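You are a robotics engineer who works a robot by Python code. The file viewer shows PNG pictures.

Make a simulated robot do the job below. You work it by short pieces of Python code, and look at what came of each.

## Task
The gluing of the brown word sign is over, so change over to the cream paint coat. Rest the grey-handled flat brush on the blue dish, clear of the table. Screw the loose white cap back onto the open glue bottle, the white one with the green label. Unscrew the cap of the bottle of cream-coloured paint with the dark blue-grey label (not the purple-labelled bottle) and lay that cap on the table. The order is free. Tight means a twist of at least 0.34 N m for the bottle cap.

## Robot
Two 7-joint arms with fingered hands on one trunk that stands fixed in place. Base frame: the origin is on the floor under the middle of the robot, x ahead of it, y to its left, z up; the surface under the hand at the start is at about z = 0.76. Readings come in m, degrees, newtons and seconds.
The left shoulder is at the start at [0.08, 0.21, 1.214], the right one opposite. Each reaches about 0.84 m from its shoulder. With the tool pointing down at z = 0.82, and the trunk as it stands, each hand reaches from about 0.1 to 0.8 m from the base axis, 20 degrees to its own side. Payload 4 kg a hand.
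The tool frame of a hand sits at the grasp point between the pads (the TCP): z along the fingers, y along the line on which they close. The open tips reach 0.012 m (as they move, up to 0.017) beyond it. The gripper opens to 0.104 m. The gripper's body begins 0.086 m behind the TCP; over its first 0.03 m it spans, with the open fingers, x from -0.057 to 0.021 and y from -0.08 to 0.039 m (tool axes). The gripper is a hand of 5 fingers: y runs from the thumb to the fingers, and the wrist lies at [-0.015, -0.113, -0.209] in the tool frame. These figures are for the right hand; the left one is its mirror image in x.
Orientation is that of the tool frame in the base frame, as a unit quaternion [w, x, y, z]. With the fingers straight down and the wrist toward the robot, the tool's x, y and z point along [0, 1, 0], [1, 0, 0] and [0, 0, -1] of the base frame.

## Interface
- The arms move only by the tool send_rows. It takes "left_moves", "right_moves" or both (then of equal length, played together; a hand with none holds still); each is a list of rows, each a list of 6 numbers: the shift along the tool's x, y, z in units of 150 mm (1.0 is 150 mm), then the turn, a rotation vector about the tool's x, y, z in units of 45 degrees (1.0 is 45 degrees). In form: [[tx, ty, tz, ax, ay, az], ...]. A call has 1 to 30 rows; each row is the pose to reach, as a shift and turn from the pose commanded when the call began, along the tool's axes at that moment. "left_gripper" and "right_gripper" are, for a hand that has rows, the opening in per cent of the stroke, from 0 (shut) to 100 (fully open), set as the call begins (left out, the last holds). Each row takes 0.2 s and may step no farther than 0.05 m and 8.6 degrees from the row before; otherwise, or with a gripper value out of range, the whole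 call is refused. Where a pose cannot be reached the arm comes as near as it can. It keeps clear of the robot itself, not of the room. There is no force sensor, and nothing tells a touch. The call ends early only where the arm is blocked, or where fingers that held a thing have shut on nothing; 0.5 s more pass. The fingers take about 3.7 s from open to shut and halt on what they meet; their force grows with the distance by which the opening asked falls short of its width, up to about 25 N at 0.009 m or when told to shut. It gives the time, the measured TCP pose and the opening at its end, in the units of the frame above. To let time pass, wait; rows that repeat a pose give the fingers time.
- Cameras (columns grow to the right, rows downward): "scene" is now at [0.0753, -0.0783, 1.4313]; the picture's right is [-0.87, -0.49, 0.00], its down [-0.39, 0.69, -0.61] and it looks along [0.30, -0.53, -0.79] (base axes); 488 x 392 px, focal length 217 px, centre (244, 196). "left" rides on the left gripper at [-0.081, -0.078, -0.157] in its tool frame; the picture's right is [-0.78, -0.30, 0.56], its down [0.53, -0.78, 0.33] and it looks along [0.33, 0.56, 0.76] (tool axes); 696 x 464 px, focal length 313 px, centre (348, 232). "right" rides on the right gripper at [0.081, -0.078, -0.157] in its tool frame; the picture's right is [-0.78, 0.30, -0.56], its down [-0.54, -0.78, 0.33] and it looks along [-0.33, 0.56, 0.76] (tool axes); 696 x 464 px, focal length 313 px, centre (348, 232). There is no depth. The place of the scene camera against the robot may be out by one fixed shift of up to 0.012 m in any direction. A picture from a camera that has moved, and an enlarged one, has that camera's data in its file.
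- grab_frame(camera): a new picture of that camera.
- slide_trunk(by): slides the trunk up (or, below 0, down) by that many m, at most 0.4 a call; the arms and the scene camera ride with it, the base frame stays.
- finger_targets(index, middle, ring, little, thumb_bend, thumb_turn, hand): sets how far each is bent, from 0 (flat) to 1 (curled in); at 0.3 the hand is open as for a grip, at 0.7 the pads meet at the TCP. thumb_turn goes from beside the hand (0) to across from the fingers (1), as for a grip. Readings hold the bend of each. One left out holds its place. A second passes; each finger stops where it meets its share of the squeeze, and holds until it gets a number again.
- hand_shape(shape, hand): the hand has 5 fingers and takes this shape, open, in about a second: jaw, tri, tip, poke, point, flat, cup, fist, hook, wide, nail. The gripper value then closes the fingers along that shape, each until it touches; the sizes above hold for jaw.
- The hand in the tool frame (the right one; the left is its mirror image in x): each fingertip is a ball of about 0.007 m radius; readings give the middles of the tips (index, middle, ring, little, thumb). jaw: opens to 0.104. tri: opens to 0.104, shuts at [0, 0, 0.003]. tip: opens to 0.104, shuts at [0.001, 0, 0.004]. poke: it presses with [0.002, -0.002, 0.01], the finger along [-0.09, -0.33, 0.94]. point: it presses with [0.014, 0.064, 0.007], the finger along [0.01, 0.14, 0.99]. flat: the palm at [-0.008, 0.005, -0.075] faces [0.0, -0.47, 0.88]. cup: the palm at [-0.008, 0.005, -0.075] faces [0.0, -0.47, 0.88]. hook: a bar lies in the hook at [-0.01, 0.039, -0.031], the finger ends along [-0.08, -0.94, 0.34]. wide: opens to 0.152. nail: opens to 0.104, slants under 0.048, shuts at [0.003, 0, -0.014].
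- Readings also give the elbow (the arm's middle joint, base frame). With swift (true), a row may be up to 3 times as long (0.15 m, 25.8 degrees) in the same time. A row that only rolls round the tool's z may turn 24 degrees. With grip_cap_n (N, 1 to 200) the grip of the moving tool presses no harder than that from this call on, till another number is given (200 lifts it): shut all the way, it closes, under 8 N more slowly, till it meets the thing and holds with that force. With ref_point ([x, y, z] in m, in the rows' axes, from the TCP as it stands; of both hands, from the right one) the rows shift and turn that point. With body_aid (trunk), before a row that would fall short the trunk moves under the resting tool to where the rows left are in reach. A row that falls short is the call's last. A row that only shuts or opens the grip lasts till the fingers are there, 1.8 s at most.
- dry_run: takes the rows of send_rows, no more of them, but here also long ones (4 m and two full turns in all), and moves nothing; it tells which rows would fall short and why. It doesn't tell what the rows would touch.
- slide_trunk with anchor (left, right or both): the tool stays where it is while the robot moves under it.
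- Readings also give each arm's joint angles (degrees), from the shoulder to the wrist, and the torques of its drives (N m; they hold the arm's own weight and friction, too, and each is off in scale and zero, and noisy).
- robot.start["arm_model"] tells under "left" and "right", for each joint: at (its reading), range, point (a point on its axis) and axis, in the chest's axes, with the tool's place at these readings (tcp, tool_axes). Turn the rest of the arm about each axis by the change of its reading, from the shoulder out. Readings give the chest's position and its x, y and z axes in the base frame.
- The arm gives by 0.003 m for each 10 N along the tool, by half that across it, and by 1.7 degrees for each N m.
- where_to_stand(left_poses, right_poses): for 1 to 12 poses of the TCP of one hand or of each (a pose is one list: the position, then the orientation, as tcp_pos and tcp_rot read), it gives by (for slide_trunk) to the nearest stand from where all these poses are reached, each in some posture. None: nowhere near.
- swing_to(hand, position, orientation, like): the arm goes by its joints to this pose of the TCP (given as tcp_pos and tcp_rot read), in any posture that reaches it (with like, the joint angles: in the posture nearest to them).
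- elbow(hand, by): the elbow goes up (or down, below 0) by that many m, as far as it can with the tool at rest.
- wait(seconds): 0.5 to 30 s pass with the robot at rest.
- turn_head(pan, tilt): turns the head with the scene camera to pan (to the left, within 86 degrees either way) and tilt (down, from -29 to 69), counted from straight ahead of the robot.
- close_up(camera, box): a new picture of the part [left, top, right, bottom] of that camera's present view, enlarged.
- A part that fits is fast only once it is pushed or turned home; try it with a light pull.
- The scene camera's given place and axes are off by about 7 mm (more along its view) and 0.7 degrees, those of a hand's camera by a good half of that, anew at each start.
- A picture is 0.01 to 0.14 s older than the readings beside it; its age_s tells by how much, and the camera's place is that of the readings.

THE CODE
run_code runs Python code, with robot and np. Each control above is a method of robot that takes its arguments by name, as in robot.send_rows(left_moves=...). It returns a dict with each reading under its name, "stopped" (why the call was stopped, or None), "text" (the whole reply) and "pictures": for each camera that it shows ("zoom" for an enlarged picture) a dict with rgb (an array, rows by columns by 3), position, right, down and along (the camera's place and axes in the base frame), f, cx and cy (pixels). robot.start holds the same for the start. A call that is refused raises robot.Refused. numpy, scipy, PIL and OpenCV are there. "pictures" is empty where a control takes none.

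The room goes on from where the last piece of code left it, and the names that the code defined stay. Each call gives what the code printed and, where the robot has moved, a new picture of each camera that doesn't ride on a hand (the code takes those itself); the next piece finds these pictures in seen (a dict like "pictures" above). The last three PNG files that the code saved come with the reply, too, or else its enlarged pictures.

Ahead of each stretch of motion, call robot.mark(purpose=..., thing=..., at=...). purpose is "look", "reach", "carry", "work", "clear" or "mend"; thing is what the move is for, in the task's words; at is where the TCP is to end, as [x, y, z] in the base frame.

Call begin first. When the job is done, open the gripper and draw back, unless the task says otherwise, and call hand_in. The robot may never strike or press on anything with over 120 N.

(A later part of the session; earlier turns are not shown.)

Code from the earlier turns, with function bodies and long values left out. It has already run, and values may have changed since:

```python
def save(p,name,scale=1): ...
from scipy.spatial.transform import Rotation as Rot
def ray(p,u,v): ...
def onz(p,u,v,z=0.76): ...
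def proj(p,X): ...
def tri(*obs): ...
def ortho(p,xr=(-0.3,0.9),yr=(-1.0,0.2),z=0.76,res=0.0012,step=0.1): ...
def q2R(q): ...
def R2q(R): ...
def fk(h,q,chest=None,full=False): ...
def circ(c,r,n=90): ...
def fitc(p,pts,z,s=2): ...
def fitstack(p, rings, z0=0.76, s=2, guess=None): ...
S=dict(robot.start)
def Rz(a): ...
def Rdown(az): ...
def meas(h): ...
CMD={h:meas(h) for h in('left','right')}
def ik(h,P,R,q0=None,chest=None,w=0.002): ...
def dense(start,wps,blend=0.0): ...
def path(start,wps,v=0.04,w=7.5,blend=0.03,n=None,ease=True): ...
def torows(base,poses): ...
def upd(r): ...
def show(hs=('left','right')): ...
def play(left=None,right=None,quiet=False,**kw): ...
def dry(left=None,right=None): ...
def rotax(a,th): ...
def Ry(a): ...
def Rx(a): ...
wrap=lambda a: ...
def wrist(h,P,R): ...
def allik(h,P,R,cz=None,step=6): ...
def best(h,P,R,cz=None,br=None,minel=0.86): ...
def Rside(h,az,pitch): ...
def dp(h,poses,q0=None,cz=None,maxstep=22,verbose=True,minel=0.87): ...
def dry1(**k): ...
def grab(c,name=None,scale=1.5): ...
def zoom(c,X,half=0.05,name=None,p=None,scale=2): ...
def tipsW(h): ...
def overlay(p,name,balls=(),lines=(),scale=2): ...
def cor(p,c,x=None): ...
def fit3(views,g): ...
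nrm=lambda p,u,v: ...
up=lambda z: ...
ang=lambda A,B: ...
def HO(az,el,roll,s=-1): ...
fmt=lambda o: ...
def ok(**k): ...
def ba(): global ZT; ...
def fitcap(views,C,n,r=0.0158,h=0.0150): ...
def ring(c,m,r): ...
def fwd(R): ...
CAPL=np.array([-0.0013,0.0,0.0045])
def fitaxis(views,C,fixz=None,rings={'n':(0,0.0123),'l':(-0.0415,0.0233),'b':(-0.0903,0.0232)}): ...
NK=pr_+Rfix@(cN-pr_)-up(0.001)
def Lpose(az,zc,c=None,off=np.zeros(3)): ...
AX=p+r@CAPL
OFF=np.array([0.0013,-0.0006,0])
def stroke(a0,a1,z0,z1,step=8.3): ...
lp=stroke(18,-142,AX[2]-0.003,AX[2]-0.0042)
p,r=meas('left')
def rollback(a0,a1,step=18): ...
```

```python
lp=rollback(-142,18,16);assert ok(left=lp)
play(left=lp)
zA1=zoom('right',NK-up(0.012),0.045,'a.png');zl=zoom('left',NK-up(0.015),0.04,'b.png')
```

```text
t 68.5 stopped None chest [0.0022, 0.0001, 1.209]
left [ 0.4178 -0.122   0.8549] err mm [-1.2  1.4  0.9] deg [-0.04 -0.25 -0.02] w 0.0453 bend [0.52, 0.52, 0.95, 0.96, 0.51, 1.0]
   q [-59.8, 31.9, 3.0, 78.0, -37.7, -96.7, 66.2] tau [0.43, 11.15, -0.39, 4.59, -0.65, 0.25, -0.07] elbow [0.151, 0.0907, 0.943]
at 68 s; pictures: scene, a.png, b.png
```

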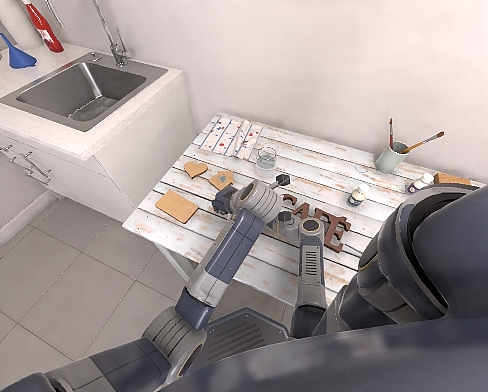

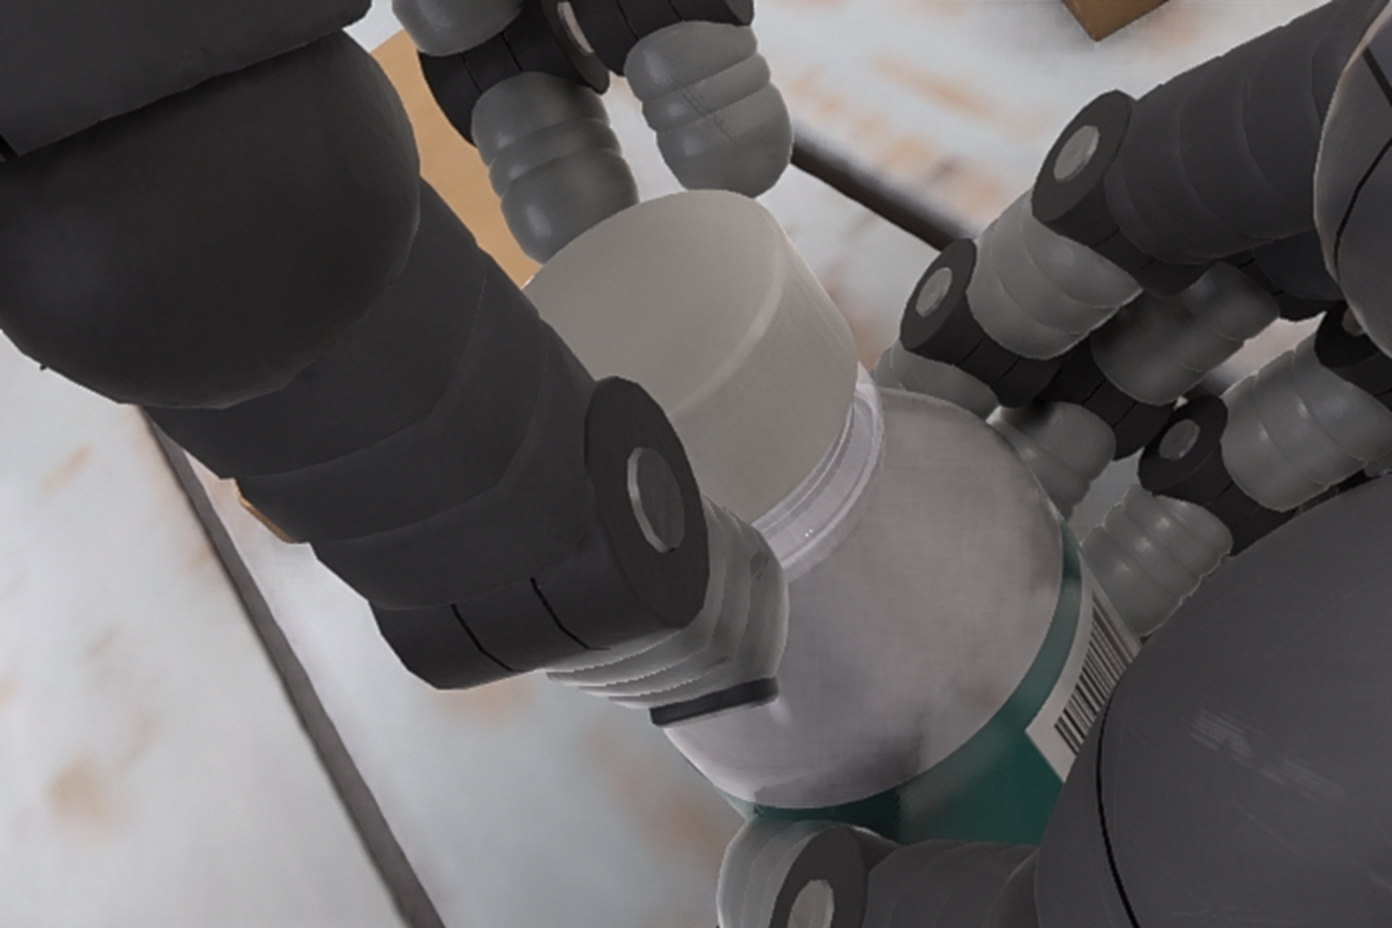

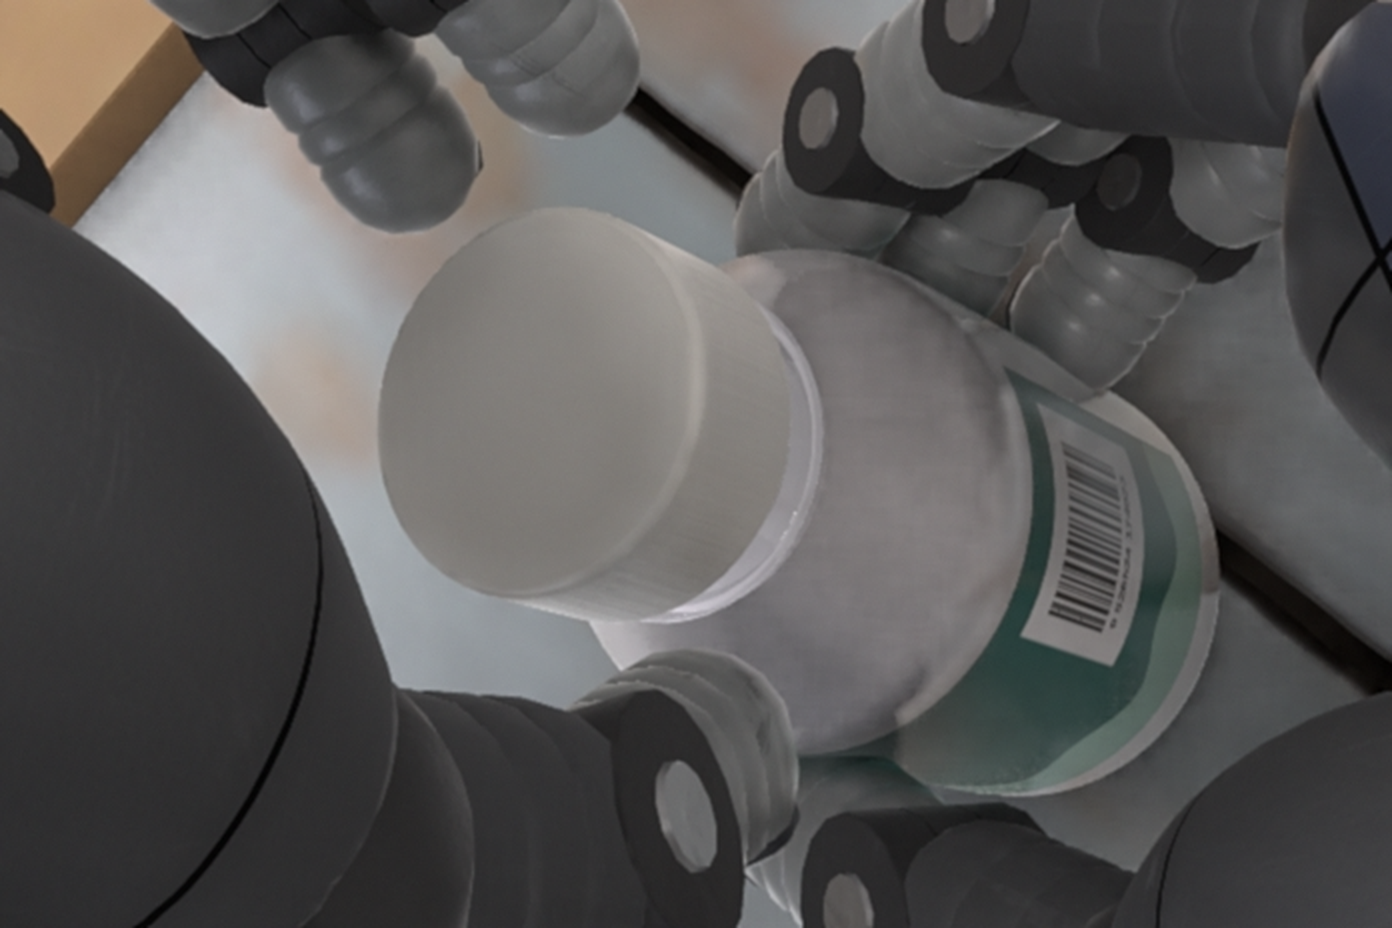

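```python
CAPL=np.array([0,0,0.004]);AX[:2]=[0.418,-0.1228]
LOG=[]
def rep():
    p,r=meas('left');e=np.degrees(Rot.from_matrix(r@CMD['left'][1].T).as_rotvec());p2,r2=meas('right');e2=np.degrees(Rot.from_matrix(r2@CMD['right'][1].T).as_rotvec())
    LOG.append(dict(S))
    print('az %.0f'%np.degrees(np.arctan2(r[1,1],r[0,1])),'p',p,'err',np.round((p-CMD['left'][0])*1e3,1),e.round(2),'tauL',S['left_joint torques'],'w',S['left_width'],'tips',np.array(S['left_fingertips'])[[0,1,4]].ravel())
    print('    R err',np.round((p2-CMD['right'][0])*1e3,1),e2.round(2),'tauR',S['right_joint torques'],'w',S['right_width'],S['stopped'])
play(left=[CMD['left']],left_gripper=0,grip_cap_n=200,quiet=True);rep()
play(left=stroke(18,-82,0.8495,0.8487),quiet=True);rep()
za=zoom('right',NK-up(0.012),0.045,'a.png');zl=zoom('left',NK-up(0.015),0.04,'b.png')
```

```text
az 18 p [ 0.4178 -0.1222  0.855 ] err [-1.2  1.2  1. ] [-0.13 -0.19 -0.27] tauL [0.44, 11.6, 0.04, 5.71, -0.83, 0.37, -0.1] w 0.022 tips [-0.0094  0.0172  0.0044  0.0096  0.0173  0.0032  0.     -0.0214  0.0029]
    R err [-1.6  0.2  2.8] [ 0.1  -0.06  0.09] tauR [1.39, 0.88, -0.8, 5.45, 0.28, 0.15, -0.3] w 0.0347 None
az -82 p [ 0.4176 -0.1222  0.8527] err [-1.7  1.2  0. ] [-0.11 -0.12  0.02] tauL [2.29, 11.86, 1.3, 5.69, 0.25, 0.85, -0.16] w 0.0199 tips [-0.0094  0.0172  0.0044  0.0086  0.017   0.0027 -0.0013 -0.0211  0.003 ]
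    R err [-1.5  1.7  3.3] [-0.02 -0.07 -0.02] tauR [1.26, 0.62, -0.49, 5.34, 0.1, -0.15, -0.38] w 0.0347 None
at 74 s; pictures: scene, a.png, b.png
```

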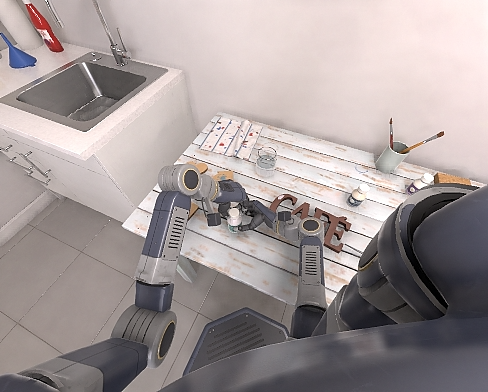

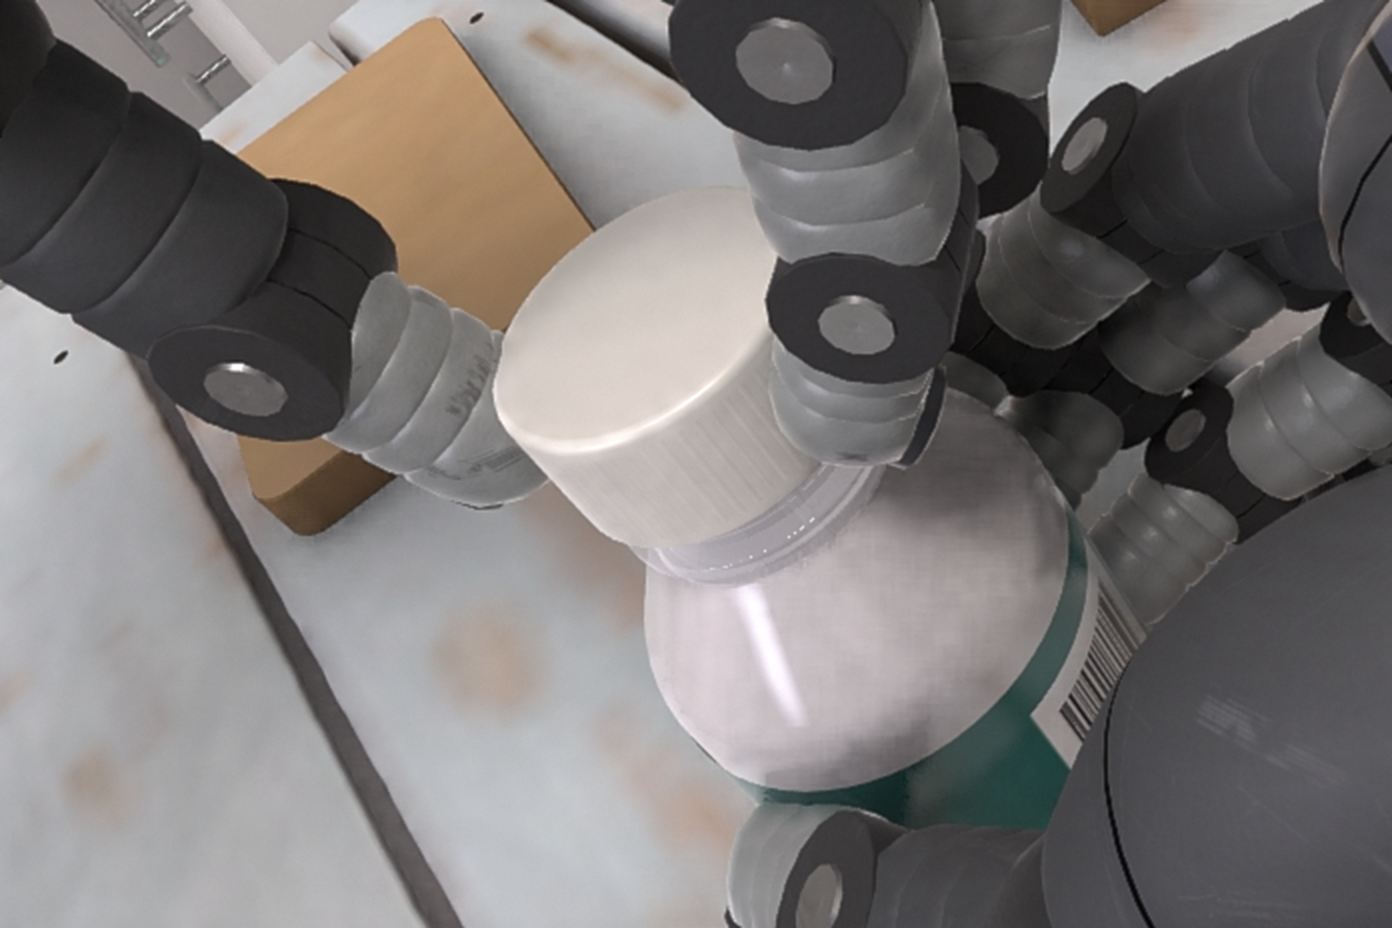

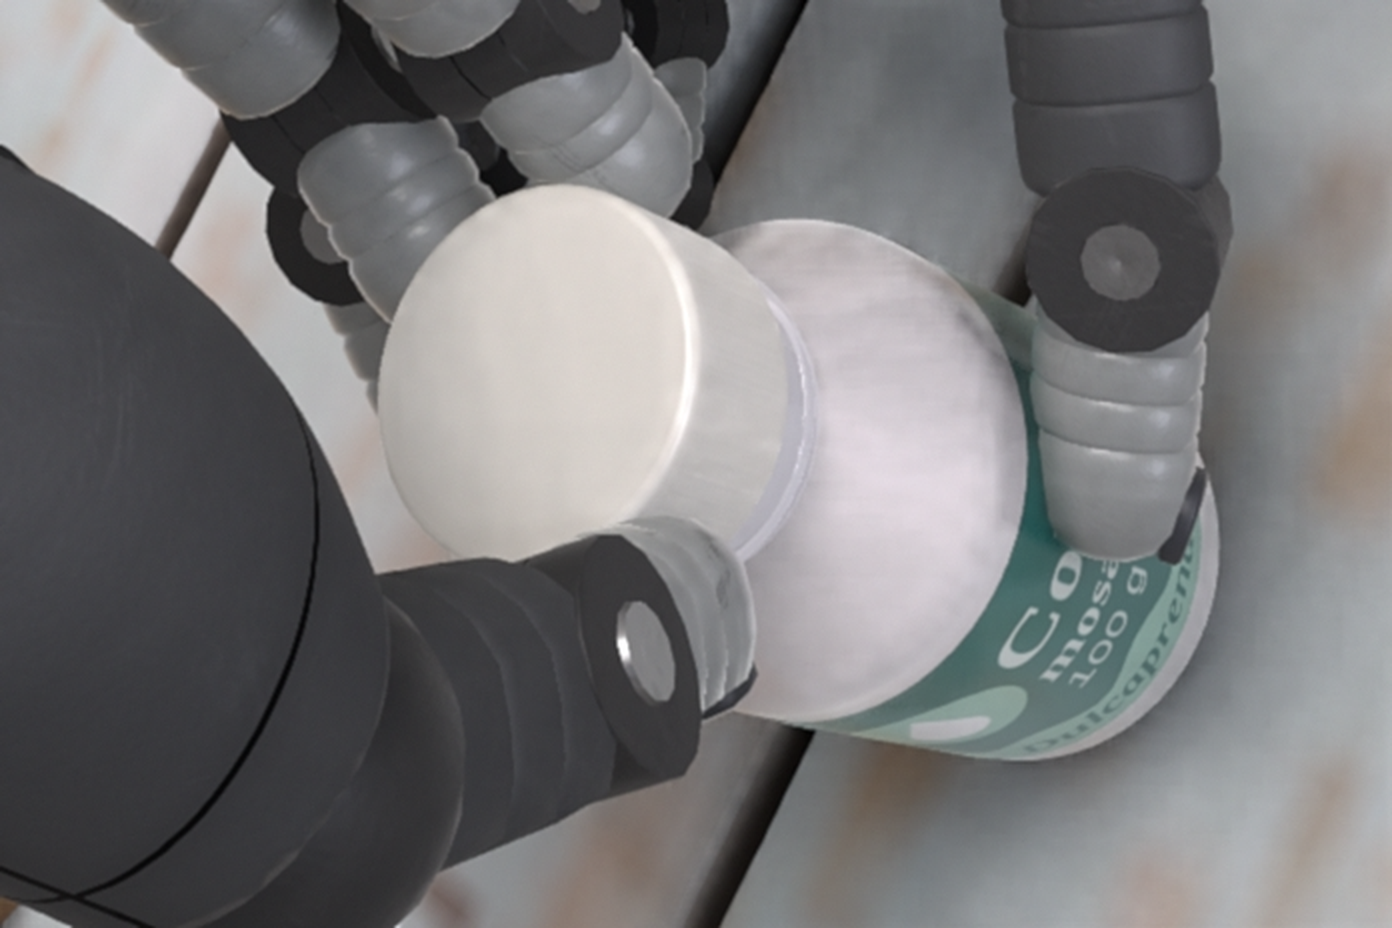

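```python
play(left=stroke(-82,-112,0.8487,0.8482),quiet=True);rep()
if abs(S['left_joint torques'][6]+0.15)<0.2:
    play(left=stroke(-112,-142,0.8482,0.8477),quiet=True);rep()
za=zoom('right',NK-up(0.012),0.045,'a.png');zl=zoom('left',NK-up(0.015),0.04,'b.png')
```

```text
az -112 p [ 0.4176 -0.1223  0.8523] err [-1.7  1.1  0.1] [-0.27 -0.18 -0.15] tauL [1.53, 13.0, 1.42, 5.27, 0.15, 0.3, -0.26] w 0.0202 tips [-0.0094  0.0172  0.0044  0.0086  0.017   0.0027 -0.0013 -0.0211  0.003 ]
    R err [-1.5  1.6  3.5] [-0.02 -0.07 -0.02] tauR [1.4, 0.46, -0.54, 5.06, 0.07, 0.0, -0.36] w 0.0344 None
az -142 p [ 0.4172 -0.1225  0.8538] err [-2.1  0.9  2.1] [-0.46  0.1   0.05] tauL [1.34, 14.87, 1.13, 5.17, 0.33, 0.1, -0.23] w 0.0201 tips [-0.0094  0.0172  0.0044  0.0088  0.0184  0.0033 -0.0013 -0.0211  0.003 ]
    R err [-1.3  1.5  3.6] [-0.02 -0.07 -0.02] tauR [1.34, 0.21, -0.38, 5.13, -0.02, -0.21, -0.39] w 0.0344 None
at 76 s; pictures: scene, a.png, b.png
```

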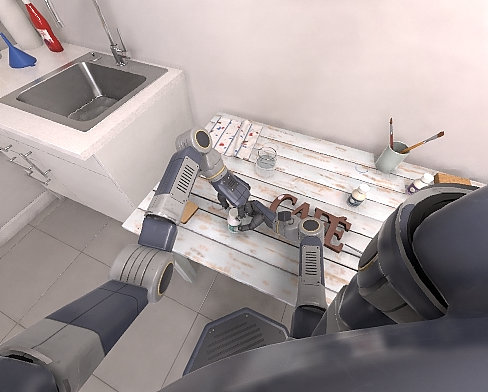

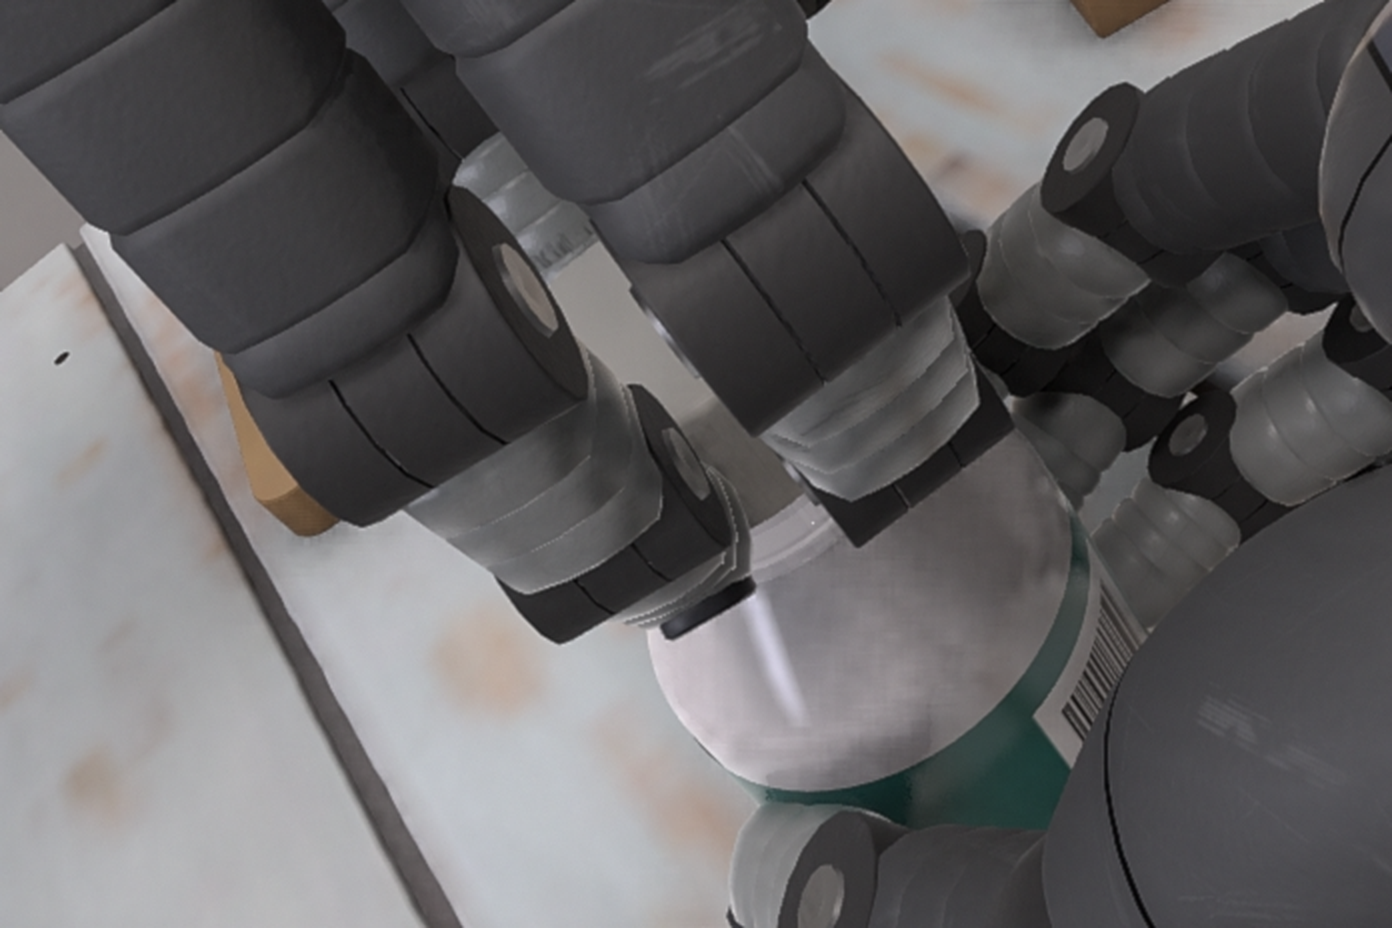

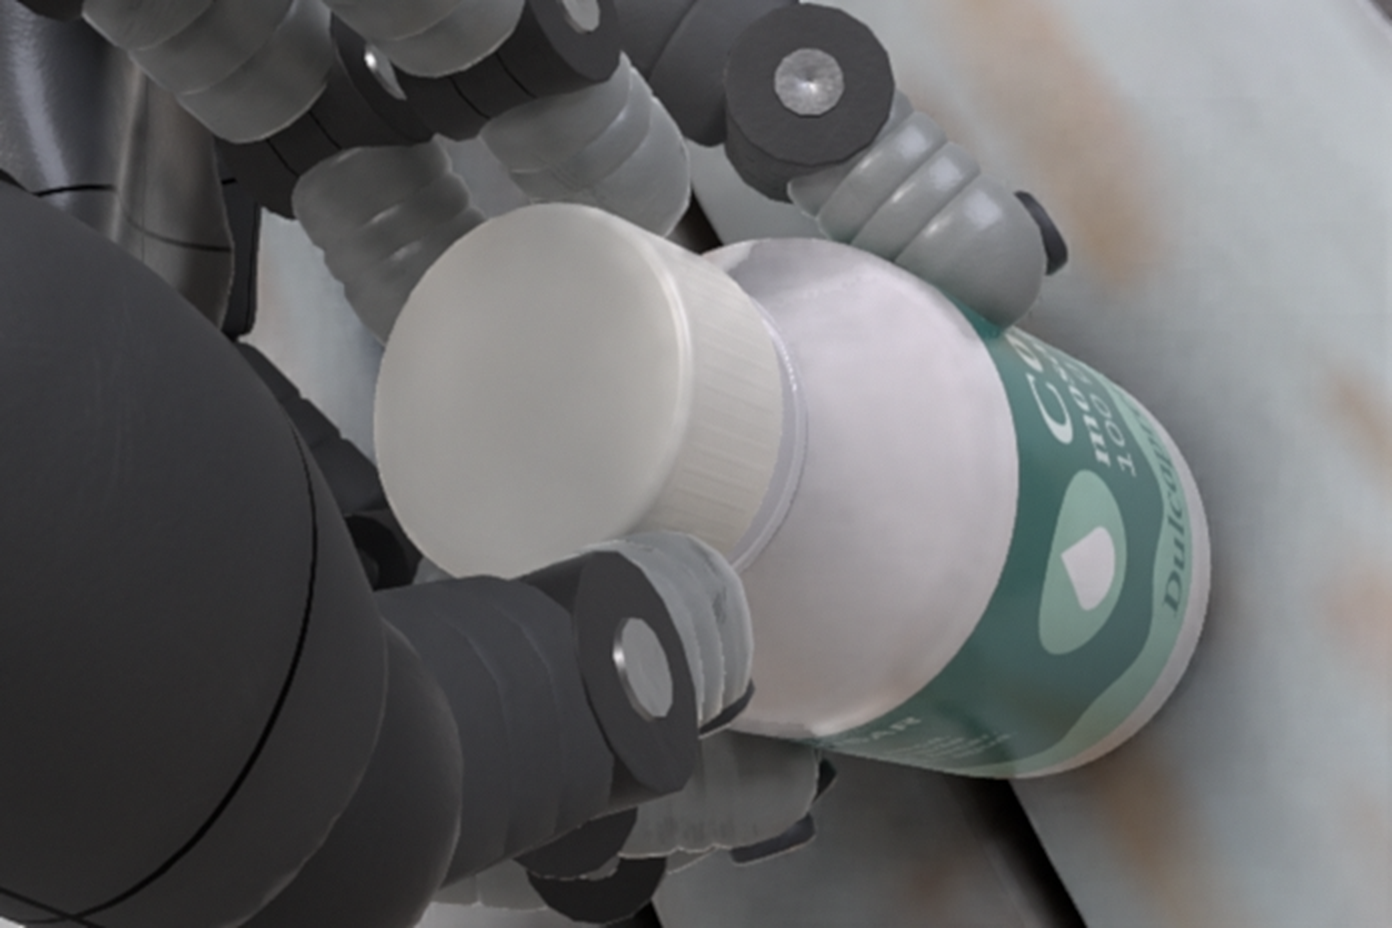

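```python
play(left=[CMD['left']],left_gripper=42,quiet=True);assert S['left_width']>0.037
lp=rollback(-142,10,16);assert ok(left=lp)
play(left=lp,quiet=True);rep()
zA2=zoom('right',NK-up(0.012),0.045,'c.png')
play(left=[CMD['left']],left_gripper=0,quiet=True);rep()
a=10;zc_=0.8477
while a>-130 and abs(S['left_joint torques'][6]+0.15)<0.2 and not S['stopped']:
    play(left=stroke(a,a-30,zc_,zc_-0.0003),quiet=True);a-=30;zc_-=0.0003;rep()
za=zoom('right',NK-up(0.012),0.045,'a.png');zl=zoom('left',NK-up(0.015),0.04,'b.png')
```

```text
az 10 p [ 0.4183 -0.1233  0.854 ] err [-1.   0.1  2.3] [-0.22 -0.26  0.14] tauL [-0.01, 10.44, -0.24, 4.83, -0.63, 0.35, -0.07] w 0.0447 tips [-0.0077  0.0288  0.0036  0.0092  0.029   0.0047 -0.0001 -0.0305  0.0031]
    R err [-2.   1.2  3.6] [0.17 0.   0.14] tauR [1.41, 0.83, -0.82, 5.29, 0.13, 0.14, -0.32] w 0.0339 None
az 10 p [ 0.4184 -0.1231  0.8538] err [-0.9  0.3  2.1] [-0.22 -0.26 -0.18] tauL [0.09, 10.28, -0.4, 5.57, -0.44, 0.45, -0.1] w 0.0244 tips [-0.0085  0.0161  0.0036  0.0093  0.0159  0.004   0.0006 -0.0229  0.0021]
    R err [-3.  -0.6  3.1] [0.17 0.   0.14] tauR [1.16, 0.82, -0.87, 5.32, 0.15, 0.1, -0.33] w 0.0339 None
az -20 p [ 0.4177 -0.1233  0.8519] err [-1.6  0.1  0.5] [0.   0.   0.05] tauL [0.51, 8.25, 0.66, 5.29, -0.55, 0.33, -0.16] w 0.022 tips [-0.0085  0.0161  0.0036  0.0093  0.0159  0.004  -0.0003 -0.022   0.0016]
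    R err [-2.9 -0.1  3.1] [0.17 0.   0.14] tauR [1.34, 1.26, -0.74, 5.19, 0.1, 0.19, -0.3] w 0.0338 None
az -50 p [ 0.4172 -0.123   0.8518] err [-2.1  0.4  0.7] [ 0.04 -0.11 -0.23] tauL [1.54, 9.13, 1.4, 5.07, -0.25, 0.49, -0.25] w 0.0201 tips [-0.0108  0.0163  0.0036  0.0083  0.0164  0.0042 -0.0003 -0.022   0.0016]
    R err [-2.3  1.2  3.7] [-0.02 -0.07 -0.02] tauR [1.54, 0.72, -0.47, 5.51, 0.18, 0.26, -0.32] w 0.0338 None
az -80 p [ 0.4178 -0.1219  0.8526] err [-1.5  1.5  1.8] [-0.21 -0.25 -0.02] tauL [2.18, 9.51, 1.02, 5.33, -0.07, 0.35, -0.31] w 0.0198 tips [-0.0108  0.0163  0.0036  0.0078  0.0166  0.0043 -0.0003 -0.022   0.0016]
    R err [-2.1  1.4  3.7] [-0.02 -0.07 -0.02] tauR [1.68, 0.65, -0.28, 5.53, 0.14, 0.1, -0.36] w 0.0335 None
az -110 p [ 0.4173 -0.1236  0.8536] err [-2.  -0.2  3.1] [-0.36 -0.05  0.08] tauL [1.89, 12.19, 1.07, 4.71, 0.2, 0.16, -0.31] w 0.02 tips [-0.0085  0.0166  0.0043  0.0076  0.0156  0.0041 -0.0052 -0.0215  0.0029]
    R err [-2.   1.4  3.7] [-0.01  0.01 -0.16] tauR [1.72, 0.6, -0.39, 5.54, 0.06, 0.1, -0.32] w 0.0335 None
az -139 p [ 0.4178 -0.1239  0.8532] err [-1.5 -0.5  3. ] [-0.52  0.24  0.61] tauL [1.12, 13.33, 0.66, 4.32, -0.12, -0.55, -0.39] w 0.0205 tips [-0.0089  0.018   0.005   0.0095  0.0151  0.0029 -0.0056 -0.0205  0.0019]
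    R err [-1.6  1.8  2.6] [ 0.03 -0.14 -0.54] tauR [1.72, 0.87, -0.3, 5.69, 0.11, -0.09, -0.38] w 0.0331 None
at 89 s; pictures: scene, c.png, a.png, b.png
```

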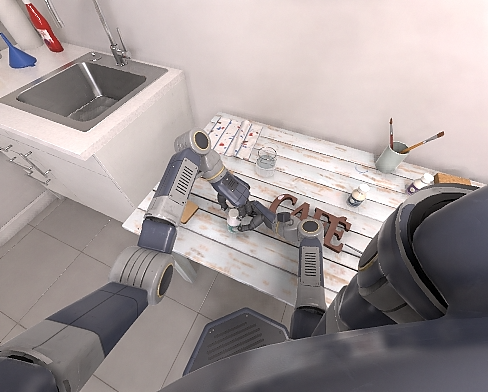

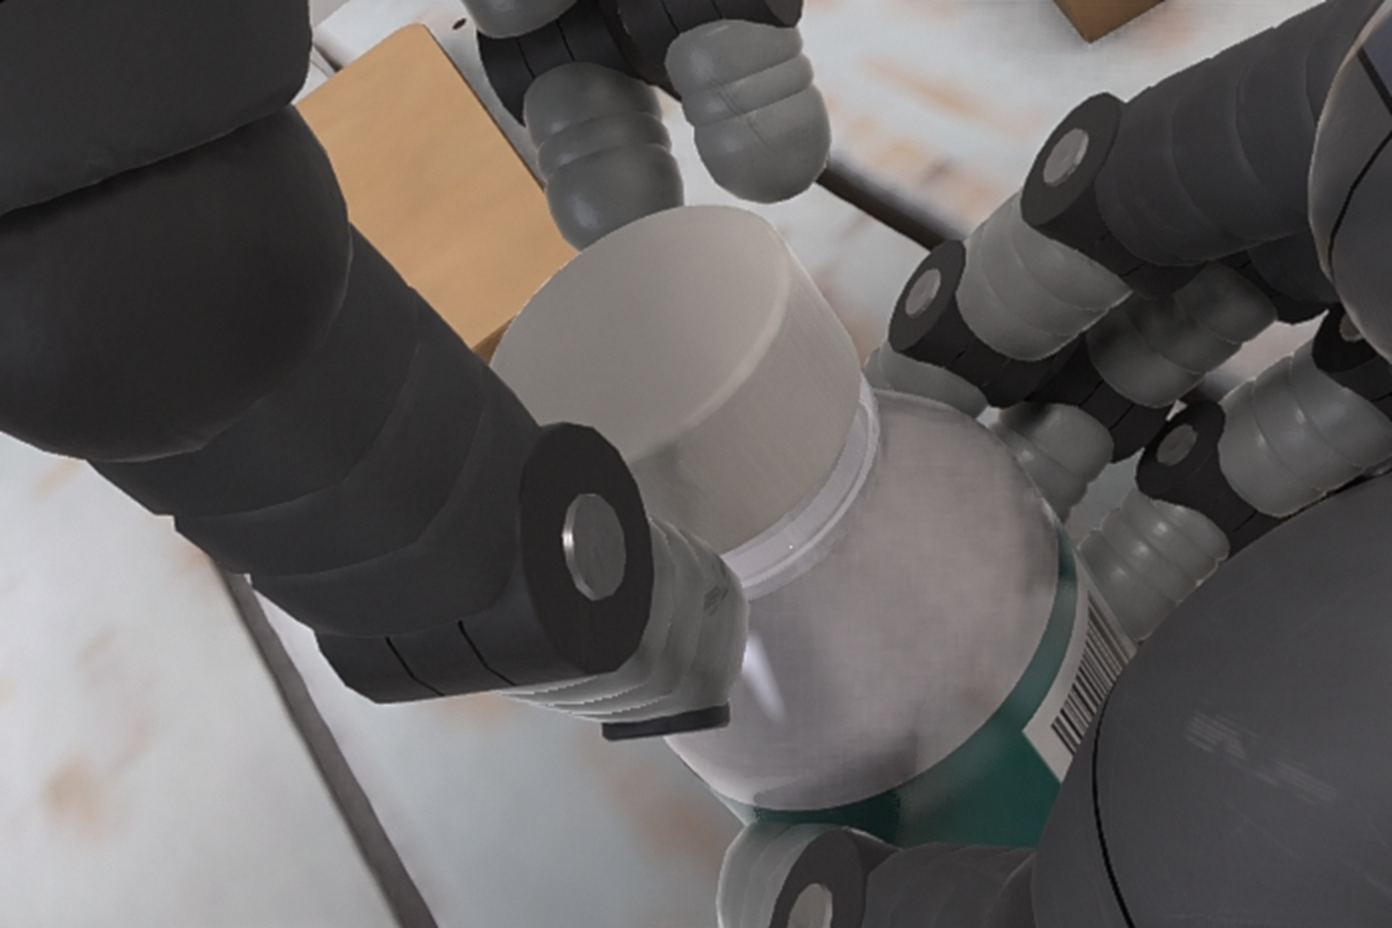

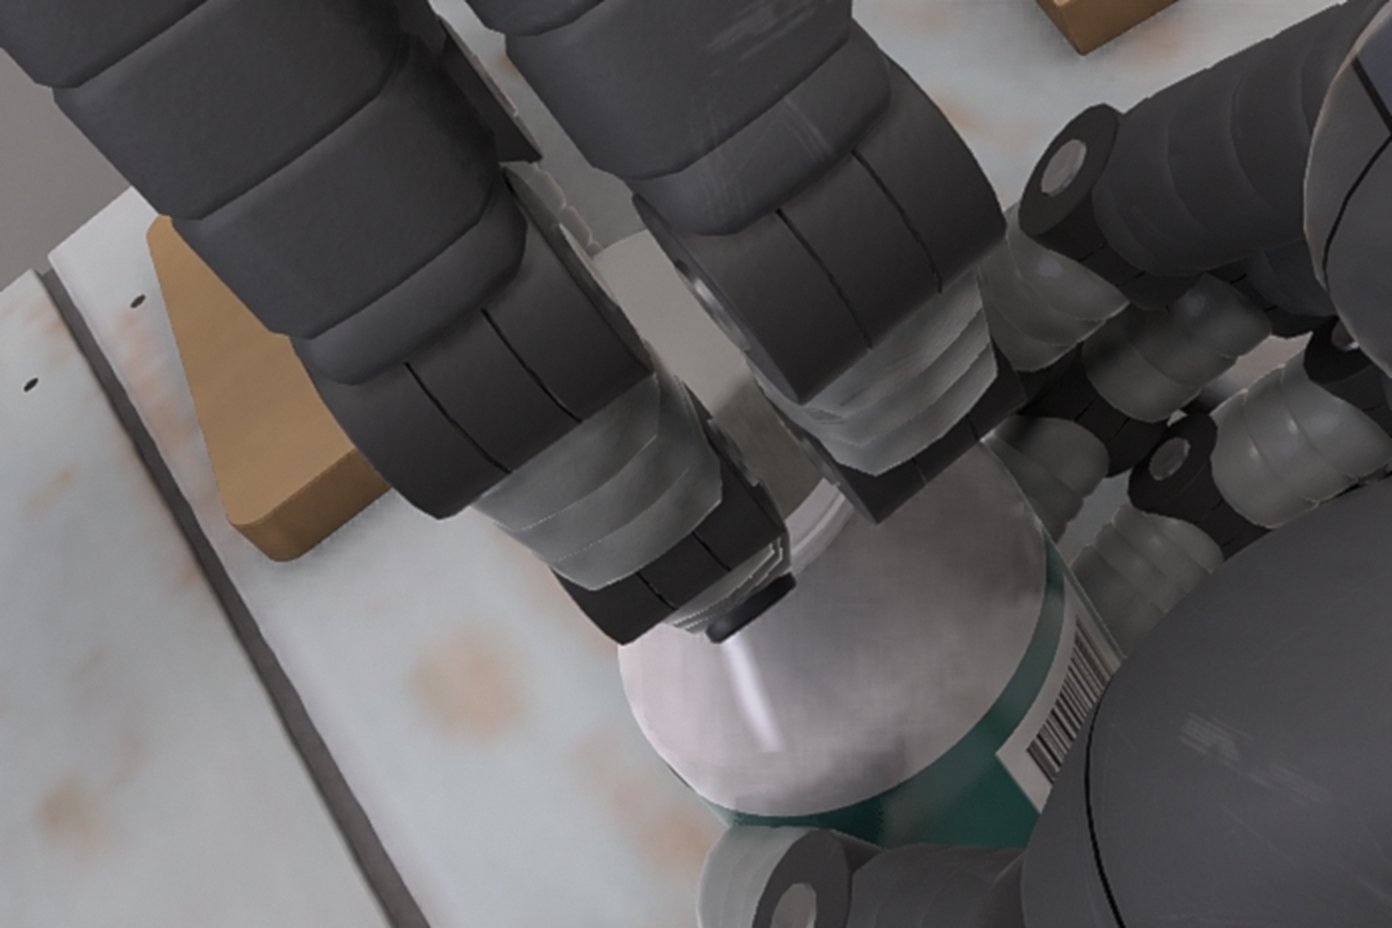

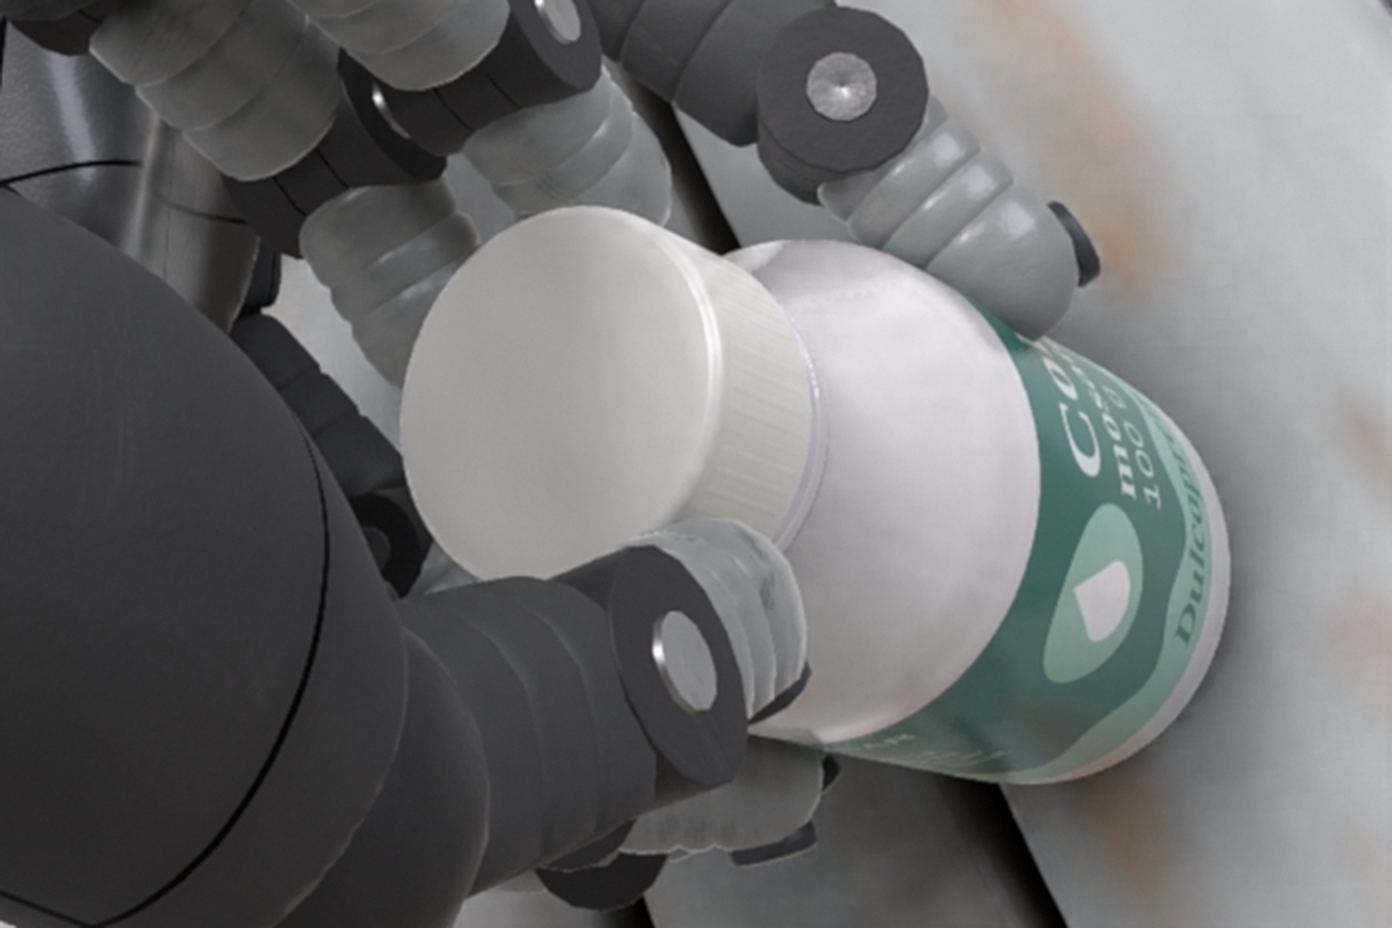

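```python
zT0=zoom('left',NK-up(0.003),0.02,'c.png')
lp=stroke(-140,-152,zc_+0.0005,zc_+0.0005,6);assert ok(left=lp)
play(left=lp,quiet=True);rep();print(S['left_joint angles'])
zT1=zoom('left',NK-up(0.003),0.02,'b.png');za=zoom('right',NK-up(0.012),0.045,'a.png')
```

```text
az -151 p [ 0.4184 -0.1243  0.8528] err [-0.9 -0.9  2.1] [-0.63 -0.16  1.49] tauL [0.96, 13.74, 0.79, 4.8, -0.02, -0.93, -0.49] w 0.0205 tips [-0.0089  0.018   0.005   0.0097  0.015   0.003  -0.0041 -0.0206  0.0022]
    R err [-1.6  1.8  2.3] [ 0.04 -0.06 -0.67] tauR [1.73, 0.97, -0.23, 5.91, 0.16, -0.14, -0.38] w 0.0325 None
[-30.1, 54.2, -8.5, 41.0, 42.4, -108.3, -107.7]
at 90 s; pictures: scene, c.png, b.png, a.png
```

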